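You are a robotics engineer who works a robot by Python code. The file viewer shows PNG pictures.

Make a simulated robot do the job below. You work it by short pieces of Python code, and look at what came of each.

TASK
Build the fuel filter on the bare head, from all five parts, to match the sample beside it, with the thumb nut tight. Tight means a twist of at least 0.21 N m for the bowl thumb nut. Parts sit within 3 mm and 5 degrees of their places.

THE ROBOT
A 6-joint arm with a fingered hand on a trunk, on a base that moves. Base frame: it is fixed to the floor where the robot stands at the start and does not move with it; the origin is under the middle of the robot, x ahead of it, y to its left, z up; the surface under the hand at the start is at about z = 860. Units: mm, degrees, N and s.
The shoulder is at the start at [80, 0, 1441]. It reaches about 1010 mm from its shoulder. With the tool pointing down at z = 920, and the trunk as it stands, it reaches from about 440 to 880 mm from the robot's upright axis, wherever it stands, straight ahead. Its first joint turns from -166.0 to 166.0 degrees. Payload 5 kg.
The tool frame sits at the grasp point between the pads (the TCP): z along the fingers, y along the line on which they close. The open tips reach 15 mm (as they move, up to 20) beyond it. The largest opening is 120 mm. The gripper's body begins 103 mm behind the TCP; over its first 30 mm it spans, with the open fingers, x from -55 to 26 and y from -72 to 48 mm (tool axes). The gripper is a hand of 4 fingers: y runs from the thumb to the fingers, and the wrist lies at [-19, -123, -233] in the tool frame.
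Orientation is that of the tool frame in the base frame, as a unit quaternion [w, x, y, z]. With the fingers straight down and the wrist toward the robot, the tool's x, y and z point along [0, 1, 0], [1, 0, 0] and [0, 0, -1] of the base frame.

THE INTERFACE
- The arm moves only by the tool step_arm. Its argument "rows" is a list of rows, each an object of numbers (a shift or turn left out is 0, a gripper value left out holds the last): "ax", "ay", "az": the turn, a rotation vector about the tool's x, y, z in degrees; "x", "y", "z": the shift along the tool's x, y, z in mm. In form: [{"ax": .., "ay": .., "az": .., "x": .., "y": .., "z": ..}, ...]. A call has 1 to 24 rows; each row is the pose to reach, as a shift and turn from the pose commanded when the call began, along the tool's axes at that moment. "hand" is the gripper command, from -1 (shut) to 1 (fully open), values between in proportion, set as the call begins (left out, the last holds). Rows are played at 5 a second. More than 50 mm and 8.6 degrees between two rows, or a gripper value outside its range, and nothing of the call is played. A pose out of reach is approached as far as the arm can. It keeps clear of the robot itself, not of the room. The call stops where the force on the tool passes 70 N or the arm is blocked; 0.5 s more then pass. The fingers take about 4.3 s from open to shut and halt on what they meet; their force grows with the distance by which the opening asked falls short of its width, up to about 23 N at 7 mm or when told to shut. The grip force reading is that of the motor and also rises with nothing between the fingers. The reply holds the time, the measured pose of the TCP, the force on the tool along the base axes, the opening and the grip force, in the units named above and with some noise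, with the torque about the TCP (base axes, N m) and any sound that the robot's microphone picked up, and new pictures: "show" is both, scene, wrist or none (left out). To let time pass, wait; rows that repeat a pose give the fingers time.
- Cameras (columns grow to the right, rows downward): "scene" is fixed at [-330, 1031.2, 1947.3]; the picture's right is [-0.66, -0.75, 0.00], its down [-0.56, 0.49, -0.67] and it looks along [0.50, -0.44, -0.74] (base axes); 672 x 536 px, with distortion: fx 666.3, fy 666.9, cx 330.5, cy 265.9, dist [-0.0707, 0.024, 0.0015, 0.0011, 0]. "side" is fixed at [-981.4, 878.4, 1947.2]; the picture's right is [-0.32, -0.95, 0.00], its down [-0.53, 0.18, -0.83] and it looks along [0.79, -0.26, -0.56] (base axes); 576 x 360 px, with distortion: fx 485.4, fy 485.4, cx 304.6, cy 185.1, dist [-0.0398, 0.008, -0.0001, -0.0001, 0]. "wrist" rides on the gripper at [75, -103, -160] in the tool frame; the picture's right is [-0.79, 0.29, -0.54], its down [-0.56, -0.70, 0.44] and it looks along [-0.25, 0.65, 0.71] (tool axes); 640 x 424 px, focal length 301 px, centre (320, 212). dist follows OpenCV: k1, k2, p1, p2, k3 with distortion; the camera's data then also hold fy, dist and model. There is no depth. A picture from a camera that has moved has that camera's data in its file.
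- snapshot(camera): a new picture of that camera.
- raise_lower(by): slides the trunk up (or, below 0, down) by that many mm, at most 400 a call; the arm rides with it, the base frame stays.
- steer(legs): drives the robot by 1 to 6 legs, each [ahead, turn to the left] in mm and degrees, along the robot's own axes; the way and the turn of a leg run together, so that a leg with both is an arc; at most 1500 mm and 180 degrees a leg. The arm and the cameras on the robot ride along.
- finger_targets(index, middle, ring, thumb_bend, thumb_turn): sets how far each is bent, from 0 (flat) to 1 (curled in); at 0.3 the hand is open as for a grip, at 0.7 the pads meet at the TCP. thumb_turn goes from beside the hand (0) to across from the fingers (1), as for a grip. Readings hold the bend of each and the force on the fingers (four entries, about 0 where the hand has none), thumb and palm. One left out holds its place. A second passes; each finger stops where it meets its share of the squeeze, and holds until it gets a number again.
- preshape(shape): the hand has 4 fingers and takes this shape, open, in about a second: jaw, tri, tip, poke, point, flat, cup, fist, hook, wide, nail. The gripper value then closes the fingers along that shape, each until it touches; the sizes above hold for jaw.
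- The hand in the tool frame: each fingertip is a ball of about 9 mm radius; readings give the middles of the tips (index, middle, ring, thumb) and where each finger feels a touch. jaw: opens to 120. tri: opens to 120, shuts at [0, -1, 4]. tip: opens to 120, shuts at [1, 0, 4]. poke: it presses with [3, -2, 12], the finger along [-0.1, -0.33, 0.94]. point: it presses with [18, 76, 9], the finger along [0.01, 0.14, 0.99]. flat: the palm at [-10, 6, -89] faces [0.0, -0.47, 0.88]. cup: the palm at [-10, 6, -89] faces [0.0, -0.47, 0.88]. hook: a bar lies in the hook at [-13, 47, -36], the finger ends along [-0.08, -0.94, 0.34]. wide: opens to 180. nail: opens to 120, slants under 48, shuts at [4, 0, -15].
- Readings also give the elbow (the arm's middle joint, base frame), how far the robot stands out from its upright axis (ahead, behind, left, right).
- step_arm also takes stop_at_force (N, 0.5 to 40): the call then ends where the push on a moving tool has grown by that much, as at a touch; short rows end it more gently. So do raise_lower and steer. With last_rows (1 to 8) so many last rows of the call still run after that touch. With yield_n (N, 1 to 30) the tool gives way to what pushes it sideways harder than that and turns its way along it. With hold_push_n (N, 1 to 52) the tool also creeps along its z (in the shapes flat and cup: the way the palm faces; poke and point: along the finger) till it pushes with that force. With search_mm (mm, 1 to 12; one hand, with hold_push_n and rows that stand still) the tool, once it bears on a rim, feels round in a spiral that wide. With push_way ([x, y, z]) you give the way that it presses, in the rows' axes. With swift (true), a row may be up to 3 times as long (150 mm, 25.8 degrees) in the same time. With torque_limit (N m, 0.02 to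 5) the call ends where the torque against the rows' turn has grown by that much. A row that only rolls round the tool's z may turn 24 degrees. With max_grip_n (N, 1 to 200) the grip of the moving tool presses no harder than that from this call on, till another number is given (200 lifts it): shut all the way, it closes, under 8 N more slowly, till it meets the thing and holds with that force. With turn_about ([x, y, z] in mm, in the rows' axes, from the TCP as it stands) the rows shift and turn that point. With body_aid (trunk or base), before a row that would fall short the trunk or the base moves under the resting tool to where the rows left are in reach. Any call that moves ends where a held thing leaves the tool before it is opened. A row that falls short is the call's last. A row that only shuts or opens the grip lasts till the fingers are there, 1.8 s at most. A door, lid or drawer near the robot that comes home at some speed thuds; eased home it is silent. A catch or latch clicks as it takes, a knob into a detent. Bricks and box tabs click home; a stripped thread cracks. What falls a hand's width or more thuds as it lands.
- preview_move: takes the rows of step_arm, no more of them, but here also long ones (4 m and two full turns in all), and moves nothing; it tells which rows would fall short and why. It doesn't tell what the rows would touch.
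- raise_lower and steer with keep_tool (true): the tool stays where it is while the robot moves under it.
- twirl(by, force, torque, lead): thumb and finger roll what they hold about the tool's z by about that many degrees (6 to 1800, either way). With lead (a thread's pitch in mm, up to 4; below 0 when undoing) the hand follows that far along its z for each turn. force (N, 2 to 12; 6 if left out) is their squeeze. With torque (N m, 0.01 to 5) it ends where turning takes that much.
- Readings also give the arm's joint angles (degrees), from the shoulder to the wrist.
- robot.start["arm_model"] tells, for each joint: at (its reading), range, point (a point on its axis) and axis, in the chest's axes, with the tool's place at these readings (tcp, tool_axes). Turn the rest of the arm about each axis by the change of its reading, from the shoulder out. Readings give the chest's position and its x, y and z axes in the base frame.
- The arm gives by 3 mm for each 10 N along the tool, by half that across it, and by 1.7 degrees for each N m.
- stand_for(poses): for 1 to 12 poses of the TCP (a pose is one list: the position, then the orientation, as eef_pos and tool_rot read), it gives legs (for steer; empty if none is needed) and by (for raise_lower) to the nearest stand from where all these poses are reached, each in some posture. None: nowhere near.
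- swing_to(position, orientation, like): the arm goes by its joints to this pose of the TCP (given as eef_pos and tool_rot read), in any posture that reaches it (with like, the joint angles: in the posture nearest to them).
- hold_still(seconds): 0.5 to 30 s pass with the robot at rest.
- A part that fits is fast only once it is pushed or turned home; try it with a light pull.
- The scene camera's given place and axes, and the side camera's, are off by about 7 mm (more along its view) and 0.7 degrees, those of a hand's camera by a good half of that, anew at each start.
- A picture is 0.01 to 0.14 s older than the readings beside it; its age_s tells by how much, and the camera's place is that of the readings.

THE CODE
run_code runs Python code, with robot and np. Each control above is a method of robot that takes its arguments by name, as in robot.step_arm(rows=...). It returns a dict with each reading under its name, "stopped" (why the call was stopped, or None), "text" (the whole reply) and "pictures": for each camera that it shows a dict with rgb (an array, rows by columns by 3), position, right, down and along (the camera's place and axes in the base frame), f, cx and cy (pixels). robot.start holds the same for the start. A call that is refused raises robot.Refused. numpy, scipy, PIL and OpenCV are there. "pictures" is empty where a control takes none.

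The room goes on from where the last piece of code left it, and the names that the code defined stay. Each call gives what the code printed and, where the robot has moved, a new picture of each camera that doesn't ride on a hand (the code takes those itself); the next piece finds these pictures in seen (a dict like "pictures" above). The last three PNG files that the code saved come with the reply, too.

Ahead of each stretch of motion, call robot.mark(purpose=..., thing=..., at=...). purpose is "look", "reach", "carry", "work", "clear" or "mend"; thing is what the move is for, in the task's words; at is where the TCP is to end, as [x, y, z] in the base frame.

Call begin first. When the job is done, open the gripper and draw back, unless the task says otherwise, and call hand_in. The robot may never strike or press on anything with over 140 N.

Request:
begin()

```text
The code runs in /workdir/runs/start0.
time_s: 0.0
eef_pos: [651.1, 294.8, 1178.9]
tool_rot: [0.0, 0.707, 0.707, 0.0]
force: [-0.4, 0.7, 1.0]
torque: [0.01, 0.05, 0.01]
grip_width: 119.8
gripper_force: 0.1
shape: jaw
bend: [0.3, 0.3, 0.3, 0.3, 0.97]
finger forces: [0.0, 0.0, 0.1, 0.2, 0.0, 0.0]
fingertips: [[7.6, 68.0, 3.8], [-14.6, 69.1, 5.4], [-36.1, 69.3, 0.0], [0.1, -68.9, 2.2]]
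joint angles: [-31.5, 40.9, 0.0, 103.3, -19.6, -110.4, 19.0]
elbow: [333.8, 153.7, 1157.5]
trunk travel left (down, up): [-720.0, 120.0]
robot x, y, heading: [-0.7, -0.5, 0.1]
stands out: [743.0, 296.0, 385.0, 338.0]
chest position: [-0.9, 0.7, 1440.8]
chest axes: [[1.0, 0.0, -0.0001], [0.0, 1.0, -0.0001], [0.0001, 0.0001, 1.0]]
at 0 s; pictures: scene, side
```

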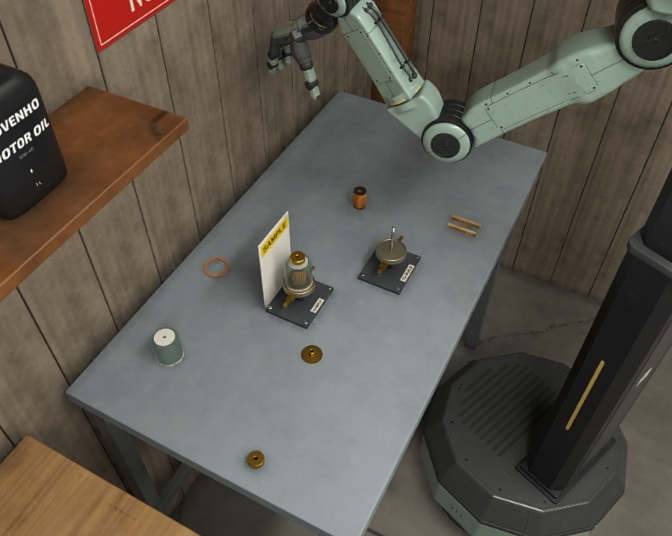

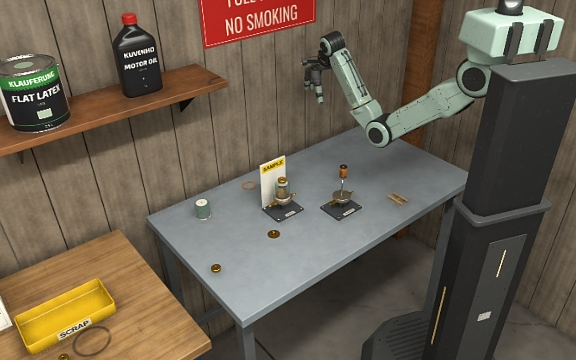

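```python
import cv2, json
from PIL import Image
print(robot.start.keys())
print(robot.start['arm_model'])
pics={}
for c in ['scene','side','wrist']:
    r=robot.snapshot(camera=c)
    pics[c]=r['pictures'][c]
    print(c,{k:v for k,v in pics[c].items() if k!='rgb'})
Image.fromarray(pics['wrist']['rgb']).resize((1280,848),Image.LANCZOS).save('w.png')
im=Image.fromarray(pics['scene']['rgb'])
im.crop((230,170,500,380)).resize((1350,1050),Image.LANCZOS).save('s1.png')
im.crop((130,240,360,490)).resize((1150,1250),Image.LANCZOS).save('s2.png')
```

```text
dict_keys(['stopped', 'text', 'time_s', 'eef_pos', 'tool_rot', 'force', 'torque', 'grip_width', 'gripper_force', 'shape', 'bend', 'finger forces', 'fingertips', 'joint angles', 'elbow', 'trunk travel left (down, up)', 'robot x, y, heading', 'stands out', 'chest position', 'chest axes', 'pictures', 'arm_model'])
{'at': [-31.49, 40.87, 0.0, 103.34, -19.58, -110.35, 19.02], 'range': [[-164.0, 164.0], [-66.0, 124.0], [0.0, 0.0], [2.0, 147.0], [-164.0, 164.0], [-115.0, 115.0], [-172.0, 172.0]], 'point': [[79.9, -0.2, 105.1], [79.9, -0.2, 0.1], [148.0, 41.6, -92.3], [332.0, 154.3, -282.4], [413.0, 203.9, -216.8], [528.3, 274.5, -29.3], [570.4, 274.5, -85.2]], 'axis': [[0.0001, 0.0001, -1.0], [0.5224, -0.8527, 0.0], [0.0, 0.0, 0.0], [0.5224, -0.8527, 0.0], [0.4986, 0.3054, 0.8113], [0.2604, -0.9454, 0.1959], [0.6018, 0.0003, -0.7986]], 'slides': [False, False, False, False, False, False, False], 'tcp': [651.2, 294.0, -262.3], 'tool_axes': [[-0.0001, 1.0, 0.0002], [1.0, 0.0001, 0.0], [0.0, 0.0002, -1.0]]}
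scene {'position': array([-330. , 1031.2, 1947.3]), 'right': array([-0.6584, -0.7526,  0.    ]), 'down': array([-0.5589,  0.489 , -0.6697]), 'along': array([ 0.5041, -0.441 , -0.7426]), 'f': 666.3, 'cx': 330.5, 'cy': 265.9, 'fy': 666.9, 'dist': array([-0.0707,  0.024 ,  0.0015,  0.0011,  0.    ]), 'model': 'radial', 'age_s': 0.12}
side {'position': array([-981.4,  878.4, 1947.2]), 'right': array([-0.3178, -0.9482,  0.    ]), 'down': array([-0.53  ,  0.1776, -0.8292]), 'along': array([ 0.7862, -0.2635, -0.559 ]), 'f': 485.4, 'cx': 304.6, 'cy': 185.1, 'fy': 485.4, 'dist': array([-0.0398,  0.008 , -0.0001, -0.0001,  0.    ]), 'model': 'radial', 'age_s': 0.112}
wrist {'position': array([ 548.8,  369. , 1338.6]), 'right': array([ 0.2884, -0.7903,  0.5405]), 'down': array([-0.7008, -0.5589, -0.4432]), 'along': array([ 0.6524, -0.251 , -0.7151]), 'f': 301.4, 'cx': 320.0, 'cy': 212.0, 'age_s': 0.119}
at 0 s; pictures: w.png, s1.png, s2.png
```

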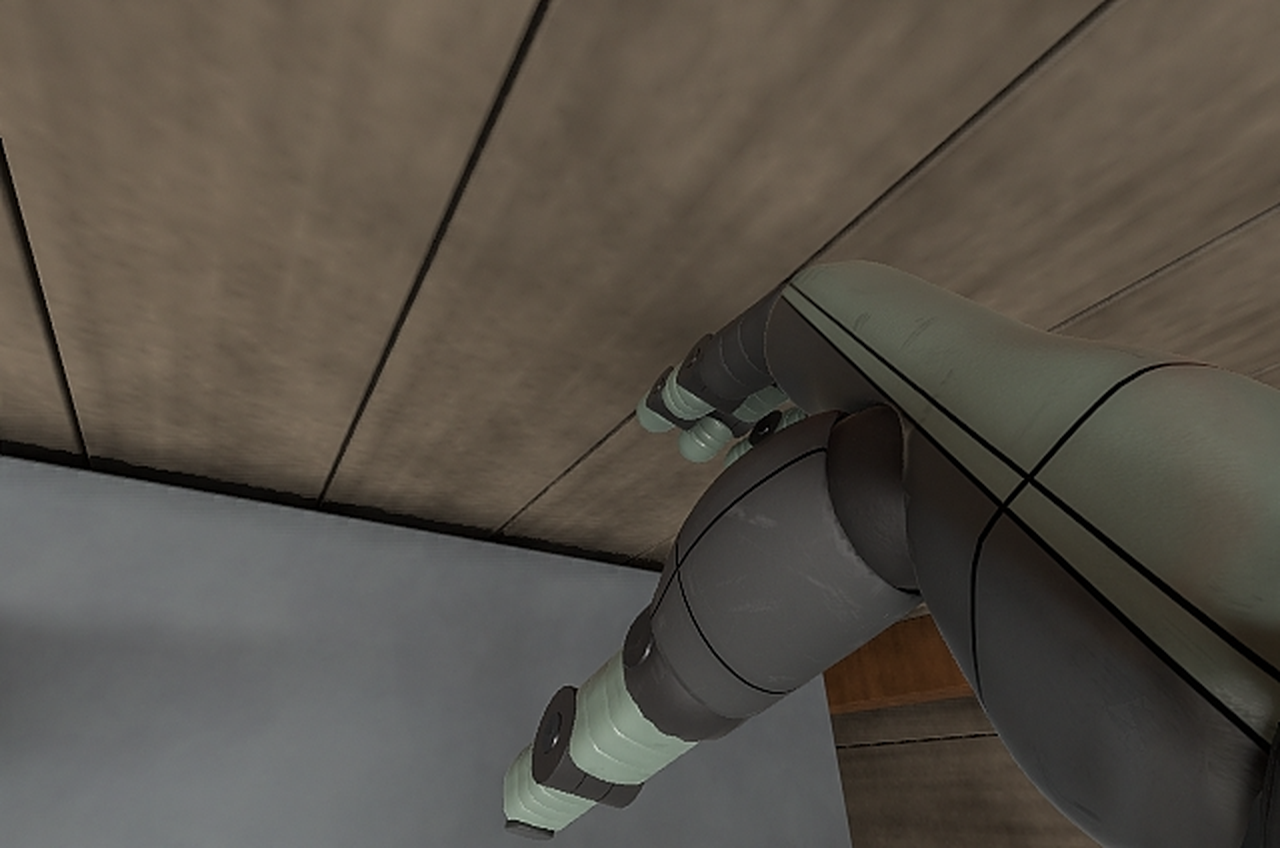

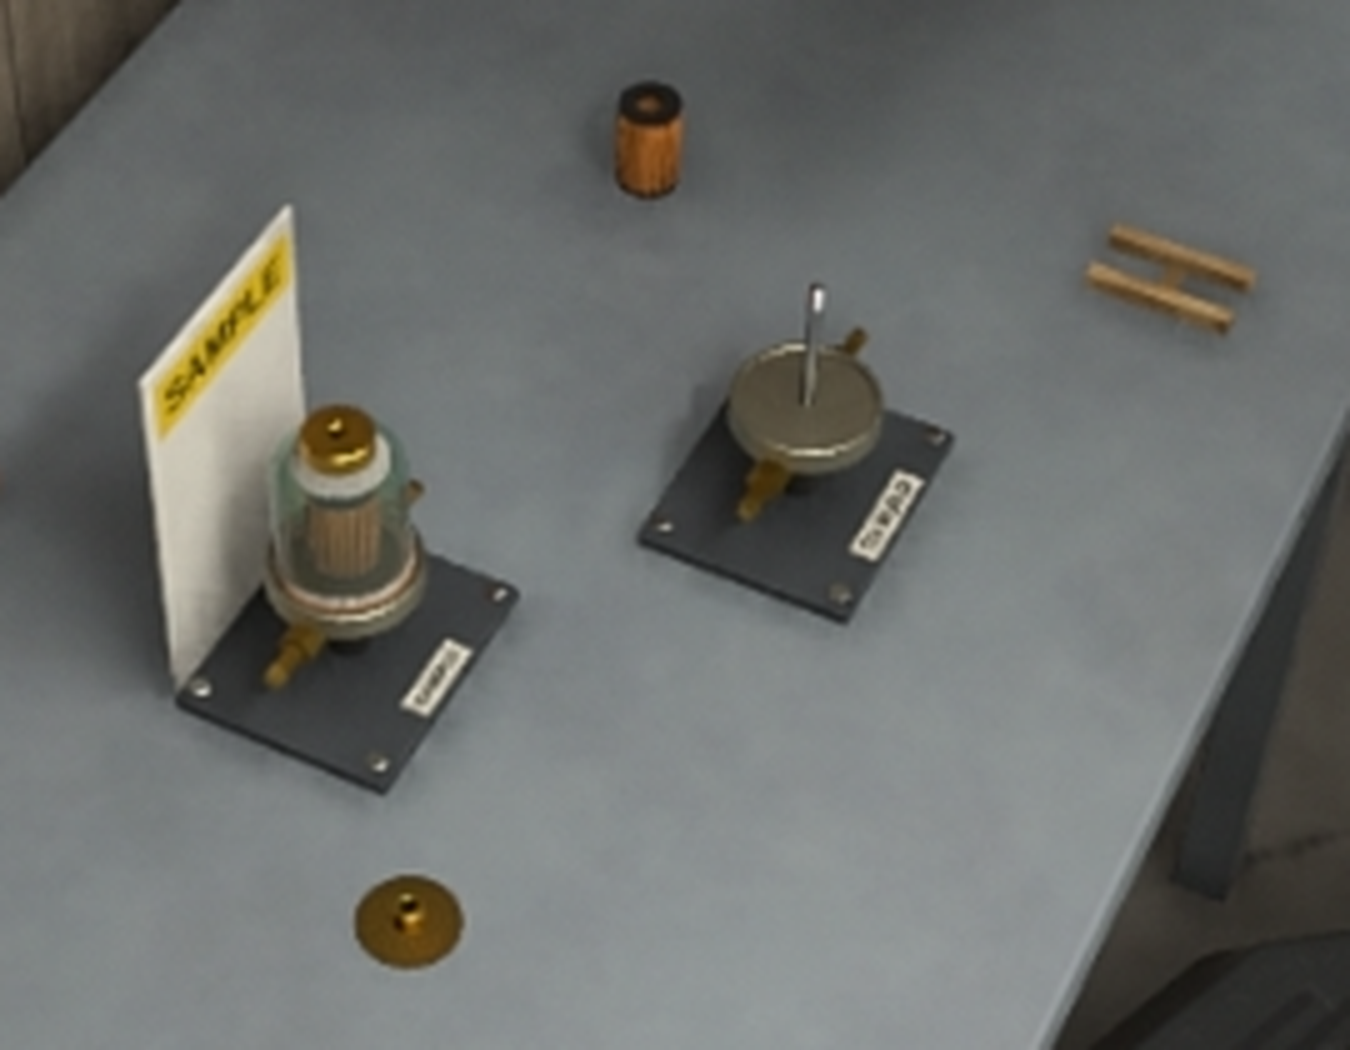

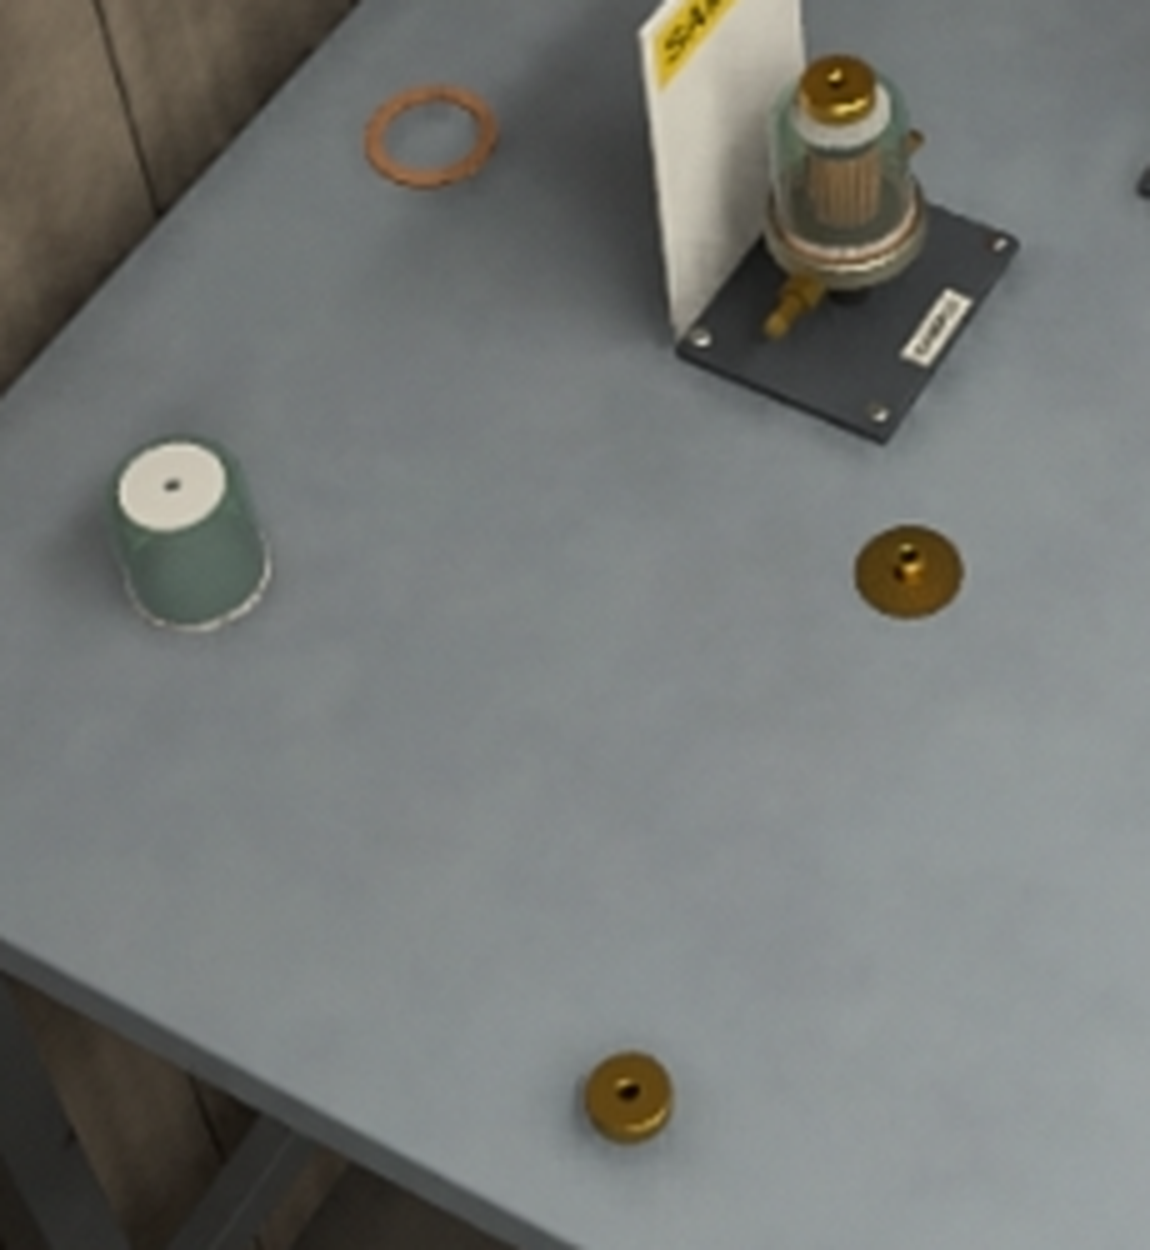

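```python
def avg(c,n=12):
    acc=None
    for i in range(n):
        p=robot.snapshot(camera=c)['pictures'][c]
        acc=p['rgb'].astype(float) if acc is None else acc+p['rgb']
    p=dict(p); p['rgb']=np.clip(acc/n+0.5,0,255).astype(np.uint8); p['f32']=acc/n
    return p
S0=avg('scene',16); D0=avg('side',16)
def crop(p,box,k,name,gain=1.0,grid=0):
    a=p['f32'] if 'f32' in p else p['rgb'].astype(float)
    x0,y0,x1,y1=box
    a=cv2.resize(a[y0:y1,x0:x1].astype(np.float32),None,fx=k,fy=k,interpolation=cv2.INTER_CUBIC)
    a=np.ascontiguousarray(np.clip(a*gain,0,255).astype(np.uint8))
    if grid:
        for x in range((x0//grid+1)*grid,x1,grid):
            X=int((x-x0+0.5)*k); cv2.line(a,(X,0),(X,12),(255,255,0),1); cv2.putText(a,str(x),(X-12,26),0,0.4,(255,255,0),1)
        for y in range((y0//grid+1)*grid,y1,grid):
            Y=int((y-y0+0.5)*k); cv2.line(a,(0,Y),(12,Y),(255,255,0),1); cv2.putText(a,str(y),(14,Y+4),0,0.4,(255,255,0),1)
    if name: Image.fromarray(a).save(name)
    return a
crop(S0,(260,238,340,330),12,'a.png',1.3,10)
crop(D0,(250,150,370,230),10,'b.png',1.3,10)
crop(S0,(350,215,430,300),12,'c.png',1.3,10)
print(robot.snapshot(camera='side')['text'])
```

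```text
taken
at 0 s; pictures: a.png, b.png, c.png
```

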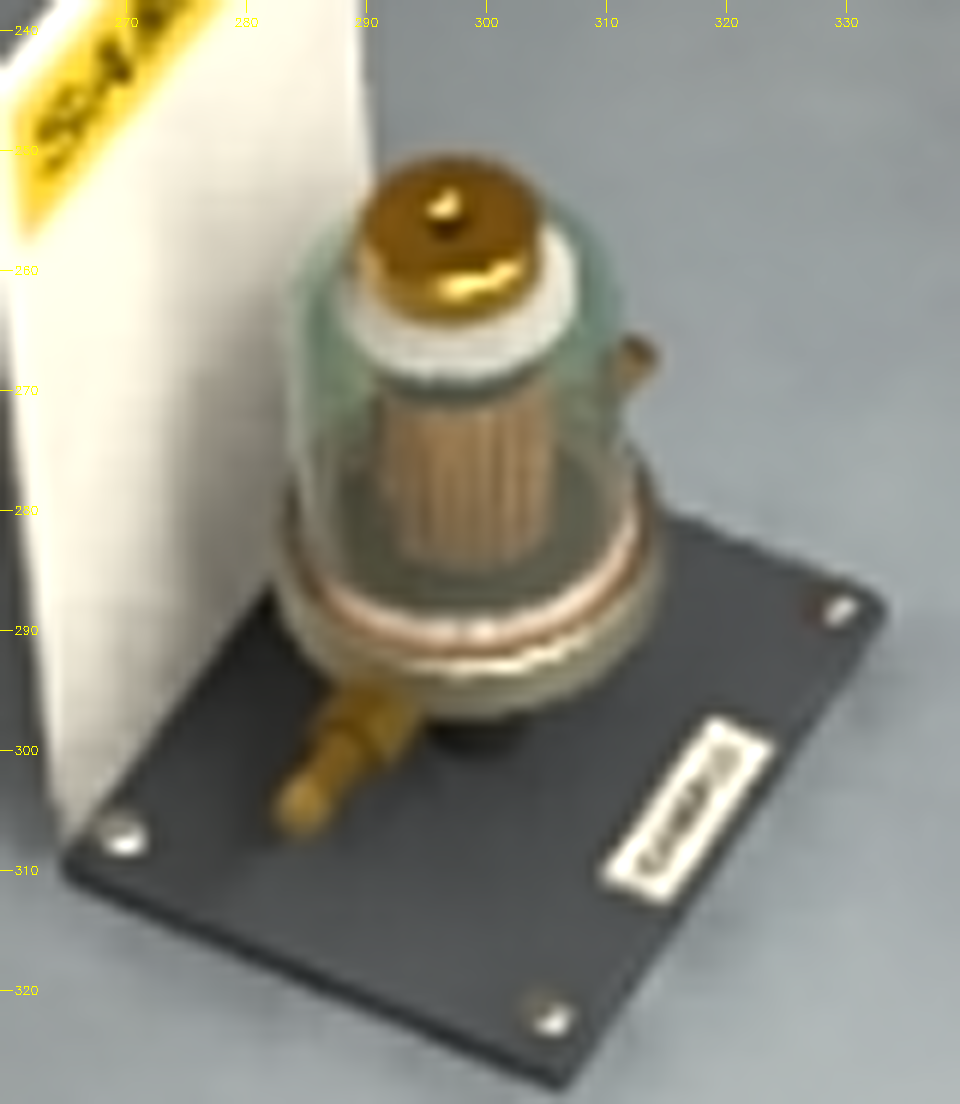

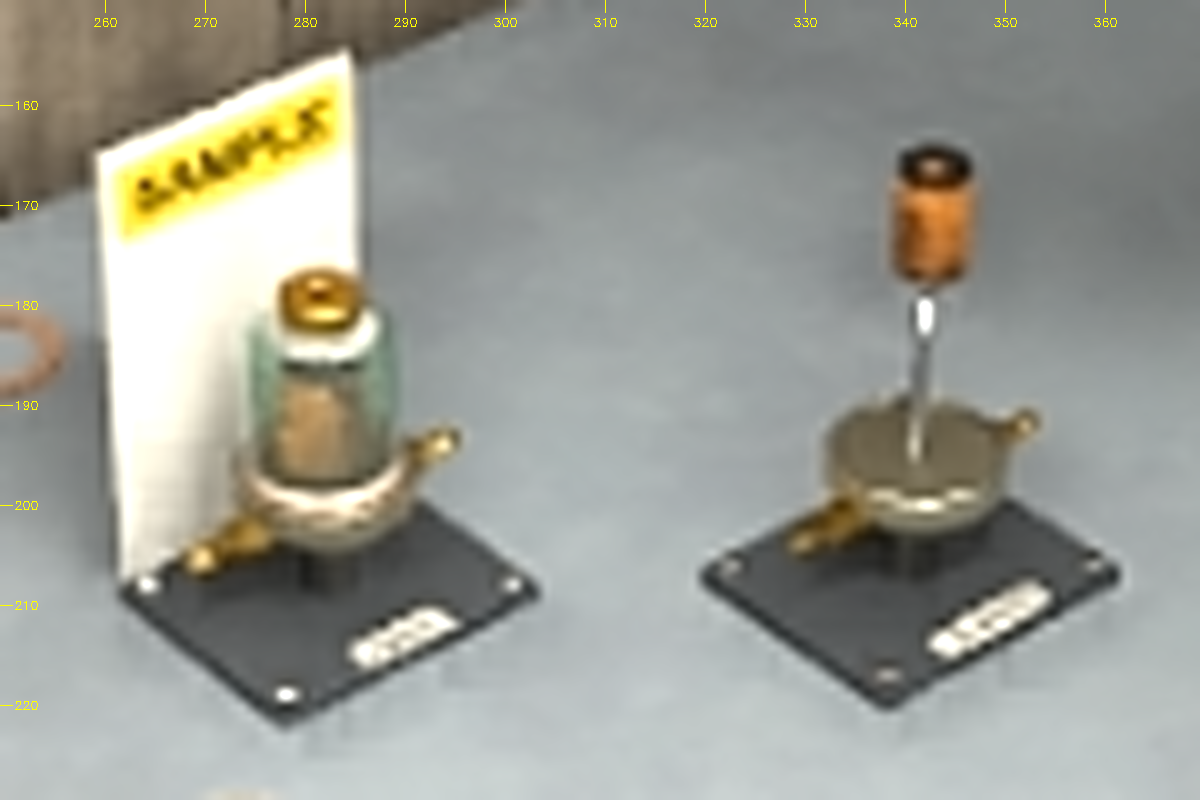

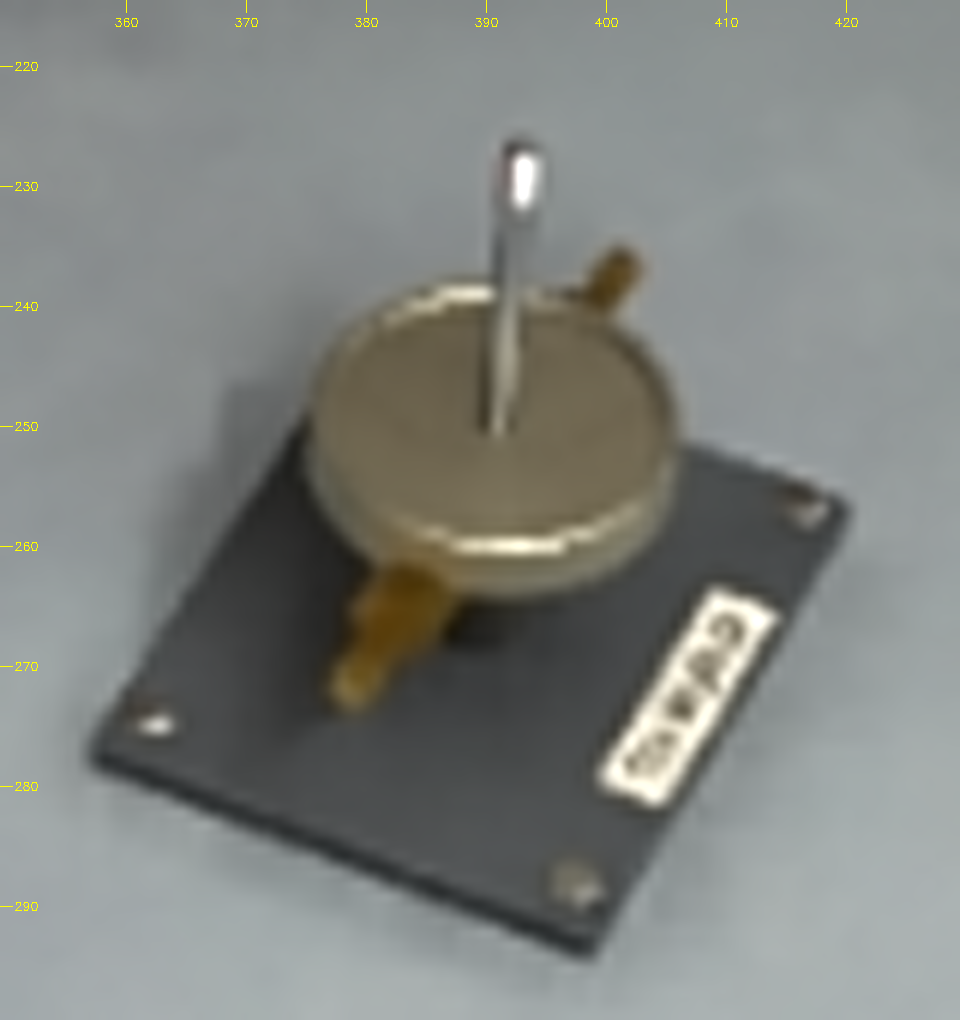

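```python
def tile(lst,name,cols):
    h=max(a.shape[0] for a in lst); w=max(a.shape[1] for a in lst)
    rows=(len(lst)+cols-1)//cols
    T=np.zeros((rows*h,cols*w,3),np.uint8)
    for i,a in enumerate(lst):
        T[(i//cols)*h:(i//cols)*h+a.shape[0],(i%cols)*w:(i%cols)*w+a.shape[1]]=a
    Image.fromarray(T).save(name)
cs=[(216,267),(168,346),(311,354),(255,459),(360,198),(464,226)]
tile([crop(S0,(x-22,y-22,x+22,y+22),11,None,1.3,5) for x,y in cs],'a.png',3)
cd=[(249,185),(203,208),(273,234),(216,268),(343,171),(398,199)]
tile([crop(D0,(x-15,y-15,x+15,y+15),16,None,1.3,5) for x,y in cd],'b.png',3)
```

```text
at 0 s; pictures: a.png, b.png
```

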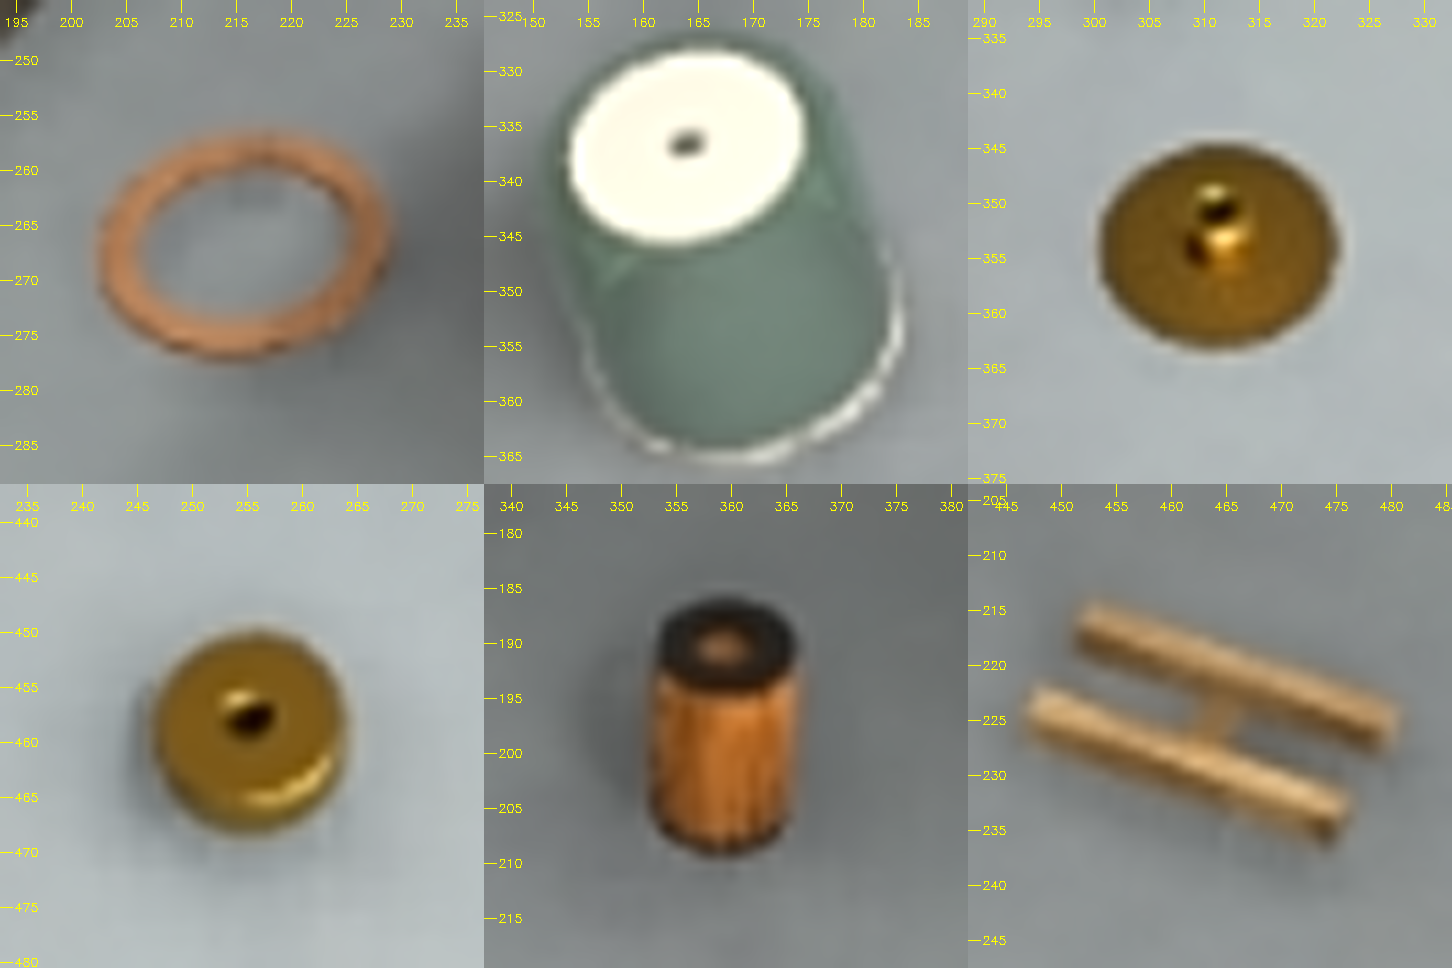

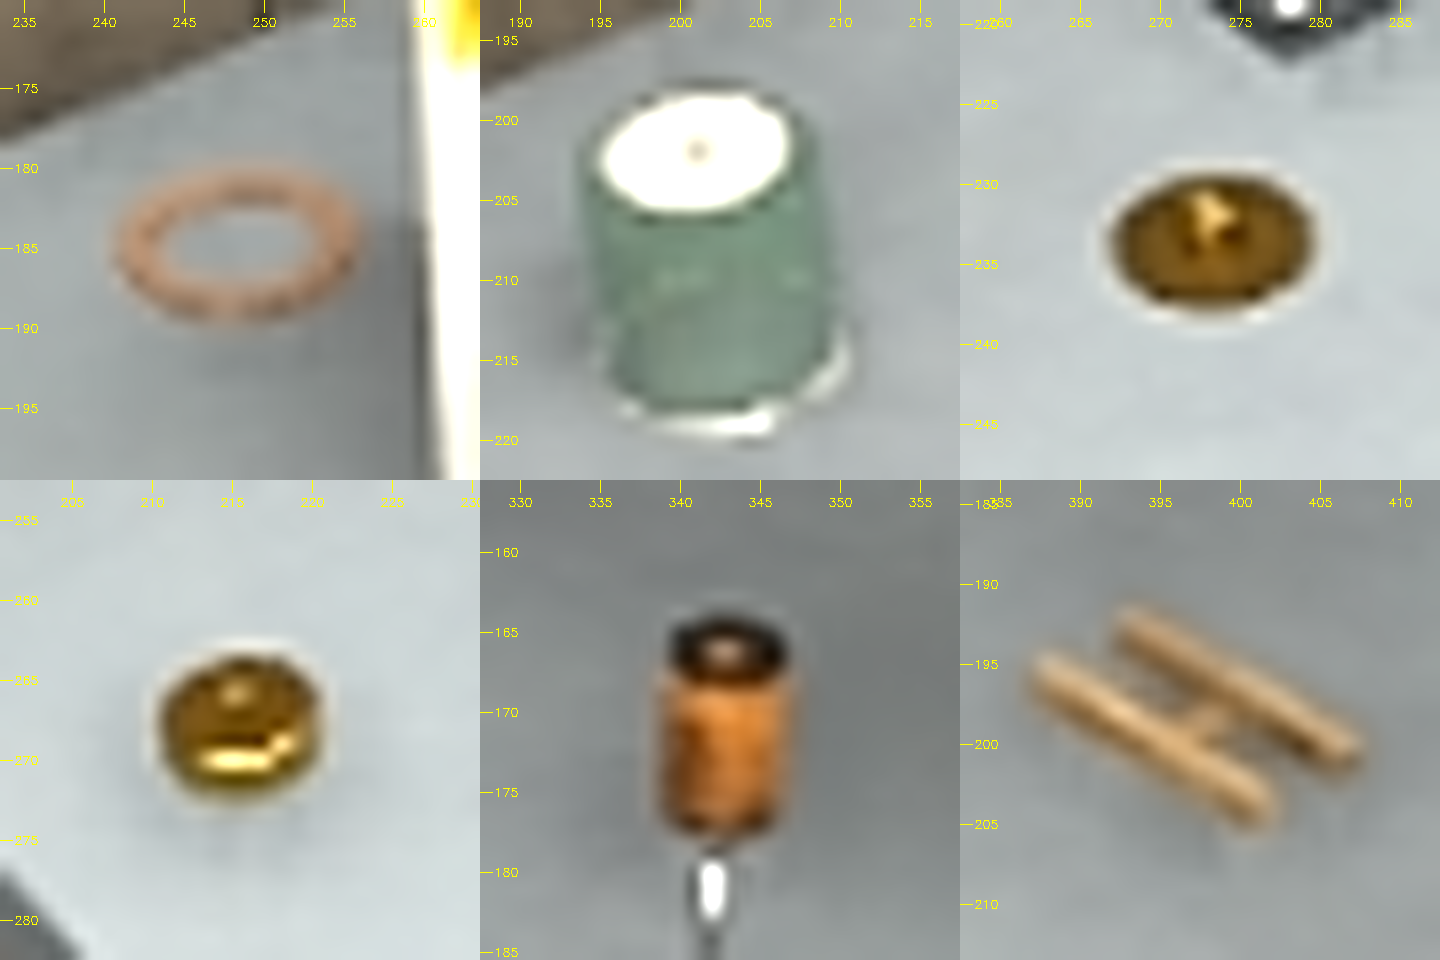

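```python
from scipy.spatial.transform import Rotation as Rot
from scipy.optimize import least_squares
np.set_printoptions(precision=2,suppress=True,linewidth=150)
def camR(p):
    M=np.array([p['right'],p['down'],p['along']],float)
    U,_,V=np.linalg.svd(M); return U@V
def Kmat(p): return np.array([[p['f'],0,p['cx']],[0,p.get('fy',p['f']),p['cy']],[0,0,1.]])
def ray(p,uv):
    d=np.array(p.get('dist',np.zeros(5)),float)
    n=cv2.undistortPoints(np.array([[uv]],float),Kmat(p),d)[0,0]
    v=camR(p).T@np.array([n[0],n[1],1]); return np.array(p['position'],float),v/np.linalg.norm(v)
def proj(p,X):
    X=np.atleast_2d(np.array(X,float)); c=(X-p['position'])@camR(p).T
    d=np.array(p.get('dist',np.zeros(5)),float)
    return cv2.projectPoints(c,np.zeros(3),np.zeros(3),Kmat(p),d)[0][:,0]
def onz(p,uv,z):
    o,v=ray(p,uv); return o+v*(z-o[2])/v[2]
def tri(obs):
    A=np.zeros((3,3));b=np.zeros(3)
    for p,uv in obs:
        o,v=ray(p,uv);M=np.eye(3)-np.outer(v,v);A+=M;b+=M@o
    X=np.linalg.solve(A,b)
    return X,[np.round(proj(p,X)[0]-uv,2) for p,uv in obs]
F={'gasket':((215.7,266.7),(248.3,184.8)),'bowltop':((163.9,336.7),(201.0,201.9)),'disc':((311.3,353.9),(273.2,233.6)),
'nuttop':((255.1,457.3),(215.4,266.8)),'eltop':((359.5,190.2),(342.9,166.1)),'stud':((392.9,227.0),(342.1,179.0)),
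'headc':((390.8,249.4),(341.2,194.8)),'samplenut':((296.8,255.7),(281.5,178.7)),
'scr1':((362.3,274.2),(322.3,206.1)),'scr2':((397.2,288),(338.2,216.9)),'scr3':((416.2,256.4),(358.7,206)),
'scr4':((269.6,306.6),(264.1,207.8)),'scr5':((305.1,322),(278,218.8)),'scr6':((329,288),(300.6,207.8))}
for k,(a,b) in F.items():
    X,e=tri([(S0,a),(D0,b)]); print(k,X,e,onz(S0,a,860),onz(D0,b,860))
def w(a,b,z): return np.linalg.norm(onz(S0,a,z)-onz(S0,b,z))
print('gasket',w((202.3,267.5),(229.2,265.5),862),w((206.3,267.3),(225,266),862))
print('disc',w((300.3,354),(322.3,354),861),'nut',w((246.5,458),(264,458),870),'el',w((352.5,198),(366,198),880),'head',w((375.3,250),(406.3,250),905),'bowl',w((154.5,354),(184,352),861))
for uv in [(67,391),(339,92),(546,152),(365,530)]: print(onz(S0,uv,860))
```

```text
gasket [519.11 601.45 927.2 ] [array([ 0.92, -1.5 ]), array([-0.72,  0.64])] [572.7  577.21 860.  ] [621.57 579.41 860.  ]
bowltop [400.44 790.24 974.21] [array([ 0.79, -1.1 ]), array([-0.58,  0.41])] [484.87 764.63 860.  ] [564.61 777.38 860.  ]
disc [231.62 584.97 911.73] [array([ 1.13, -1.84]), array([-0.92,  0.79])] [257.8  567.15 860.  ] [295.34 566.11 860.  ]
nuttop [130.52 793.56 917.33] [array([ 0.71, -1.03]), array([-0.56,  0.37])] [155.41 782.45 860.  ] [193.56 786.82 860.  ]
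eltop [469.16 242.28 964.97] [array([ 1.39, -2.8 ]), array([-1.15,  1.4 ])] [549.2  167.61 860.  ] [633.1  165.39 860.  ]
stud [ 290.94  321.46 1033.61] [array([ 1.57, -3.05]), array([-1.28,  1.49])] [404.14 196.5  860.  ] [541.34 206.51 860.  ]
headc [291.41 321.11 968.11] [array([ 1.35, -2.56]), array([-1.12,  1.26])] [356.35 250.61 860.  ] [438.42 252.27 860.  ]
samplenut [ 346.67  519.36 1043.44] [array([ 1.26, -2.25]), array([-0.99,  1.  ])] [480.53 421.93 860.  ] [622.12 440.54 860.  ]
scr1 [307.24 384.01 923.9 ] [array([ 1.12, -2.06]), array([-0.94,  0.98])] [344.28 349.51 860.  ] [392.42 347.65 860.  ]
scr2 [237.22 351.89 918.48] [array([ 1.31, -2.41]), array([-1.11,  1.17])] [266.55 320.17 860.  ] [311.67 315.55 860.  ]
scr3 [273.12 259.04 917.85] [array([ 1.26, -2.4 ]), array([-1.06,  1.21])] [303.79 223.06 860.  ] [349.36 217.36 860.  ]
scr4 [364.19 580.55 924.13] [array([ 0.92, -1.52]), array([-0.74,  0.66])] [405.76 556.24 860.  ] [451.65 558.2  860.  ]
scr5 [290.56 550.95 922.03] [array([ 0.99, -1.66]), array([-0.81,  0.73])] [326.16 526.15 860.  ] [370.73 527.16 860.  ]
scr6 [325.75 458.58 921.36] [array([ 1.11, -1.96]), array([-0.92,  0.9 ])] [362.4  429.72 860.  ] [408.22 428.47 860.  ]
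gasket 59.008073045701465 41.016796352257835
disc 43.206316285627686 nut 30.450303549581072 el 32.10613131926802 head 66.82705960178131 bowl 58.17670114641776
[497.65 973.27 860.  ]
[901.81 -78.93 860.  ]
[ 338.82 -305.46  860.  ]
[-64.76 724.67 860.  ]
at 0 s; pictures: none, as the robot has not moved
```

```python
def Rq(q): return Rot.from_quat([q[1],q[2],q[3],q[0]]).as_matrix()
def qR(R):
    q=Rot.from_matrix(R).as_quat(); return [float(q[3]),float(q[0]),float(q[1]),float(q[2])]
st=robot.start
def tipsW(s): return np.array(s['eef_pos'])+np.array(s['fingertips'])@Rq(s['tool_rot']).T
am=st['arm_model']
J=np.array(am['point'])+np.array(st['chest position'])
def over(p,box,k,pts,gain=1.3,grid=10,col=(255,0,0)):
    a=crop(p,box,k,None,gain,grid)
    for uv in proj(p,pts):
        cv2.circle(a,(int(round((uv[0]-box[0]+.5)*k)),int(round((uv[1]-box[1]+.5)*k))),2,col,-1)
    return a
pts=np.vstack([tipsW(st),J])
print(proj(S0,pts),proj(D0,pts))
tile([over(S0,(255,0,355,110),8,pts),over(D0,(285,25,360,110),10,pts)],'a.png',2)
tile([over(S0,(0,0,672,536),2,pts,grid=50)],'b.png',1)
W0=avg('wrist',6)
tile([over(W0,(220,150,440,424),4,tipsW(st))],'c.png',1)
```

```text
[[264.52  68.23]
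 [272.42  65.03]
 [280.02  59.32]
 [307.86  93.06]
 [672.19 -46.41]
 [648.58  19.18]
 [582.22  61.77]
 [444.37 128.98]
 [399.87  92.15]
 [333.14 -11.14]
 [318.11  10.04]] [[306.05  93.37]
 [311.25  92.93]
 [316.34  90.97]
 [319.67 106.64]
 [489.42  41.38]
 [481.72  78.5 ]
 [450.02 101.29]
 [382.92 135.54]
 [361.25 110.38]
 [331.8   48.99]
 [327.    60.85]]
at 0 s; pictures: a.png, b.png, c.png
```

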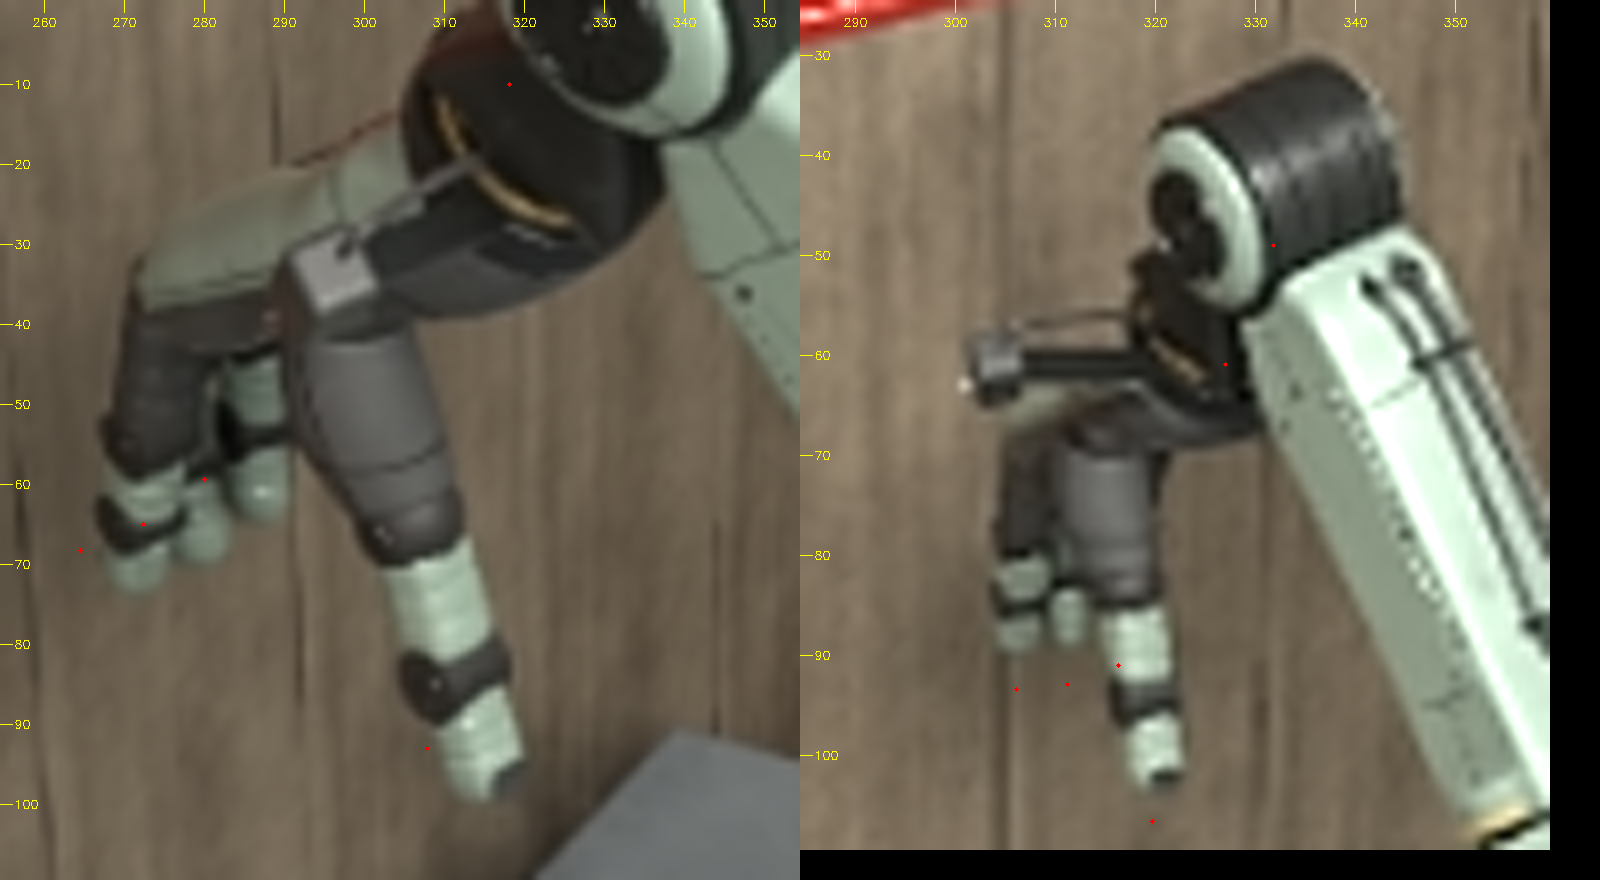

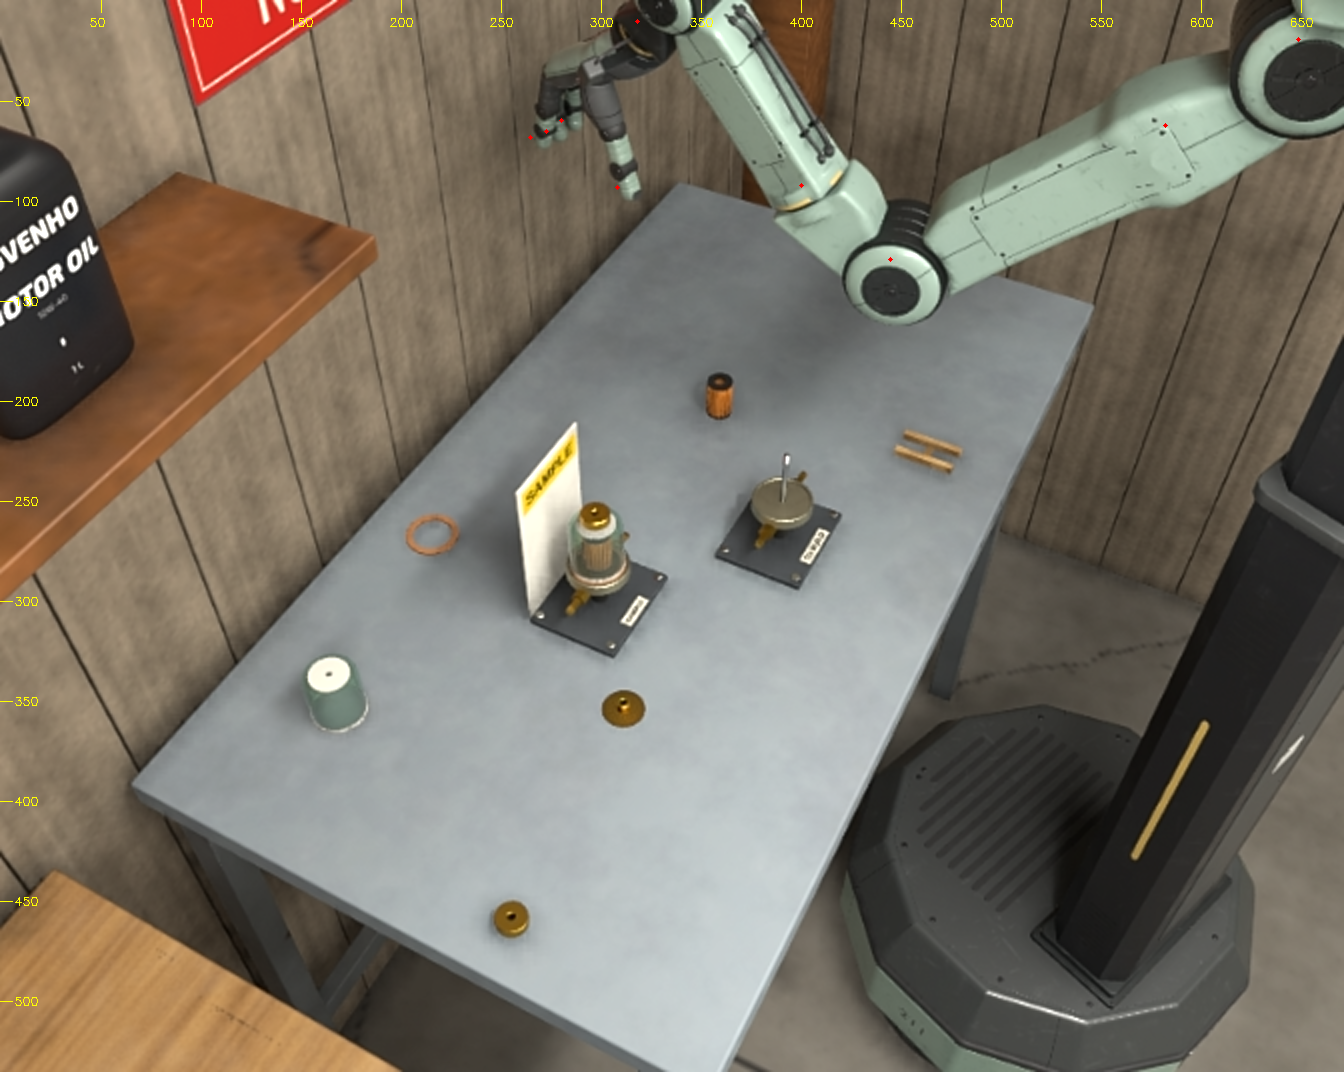

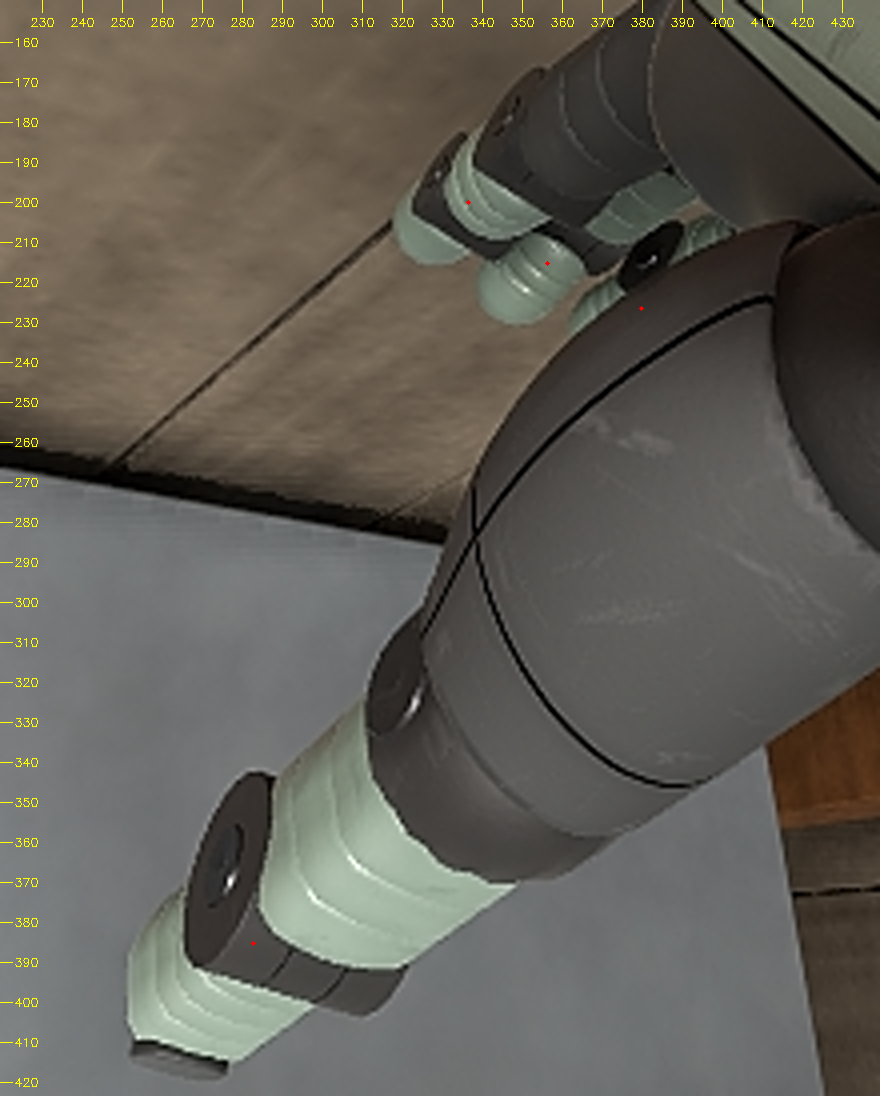

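```python
def adj(p,x):
    q=dict(p); R=Rot.from_rotvec(np.radians(x[:3])).as_matrix()@camR(p)
    q['right'],q['down'],q['along']=R; q['position']=np.array(p['position'])+camR(p).T@x[3:6]; return q
T0=tipsW(st)
known=[('S',T0[0],(271.5,69.5)),('S',T0[1],(279.3,66.0)),('S',T0[2],(286.8,60.6)),('S',T0[3],(315,94.5)),
('D',T0[0],(306.2,86.8)),('D',T0[1],(311.2,86.3)),('D',T0[3],(319.9,100.3))]
tile([crop(S0,(55,375,95,415),10,None,1.3,5),crop(S0,(525,135,565,175),10,None,1.3,5),crop(S0,(250,205,300,255),8,None,1.3,5),crop(S0,(165,100,205,140),10,None,1.3,5),
crop(D0,(135,205,165,235),13,None,1.3,5),crop(D0,(228,308,258,338),13,None,1.3,5),crop(D0,(255,145,290,175),11,None,1.3,5),crop(D0,(220,60,250,90),13,None,1.3,5),
crop(S0,(80,30,120,70),10,None,1.3,5),crop(D0,(190,33,220,63),13,None,1.3,5),crop(S0,(420,120,470,170),8,None,1.3,5),crop(D0,(362,120,392,150),13,None,1.3,5)],'a.png',4)
```

```text
at 0 s; pictures: a.png
```

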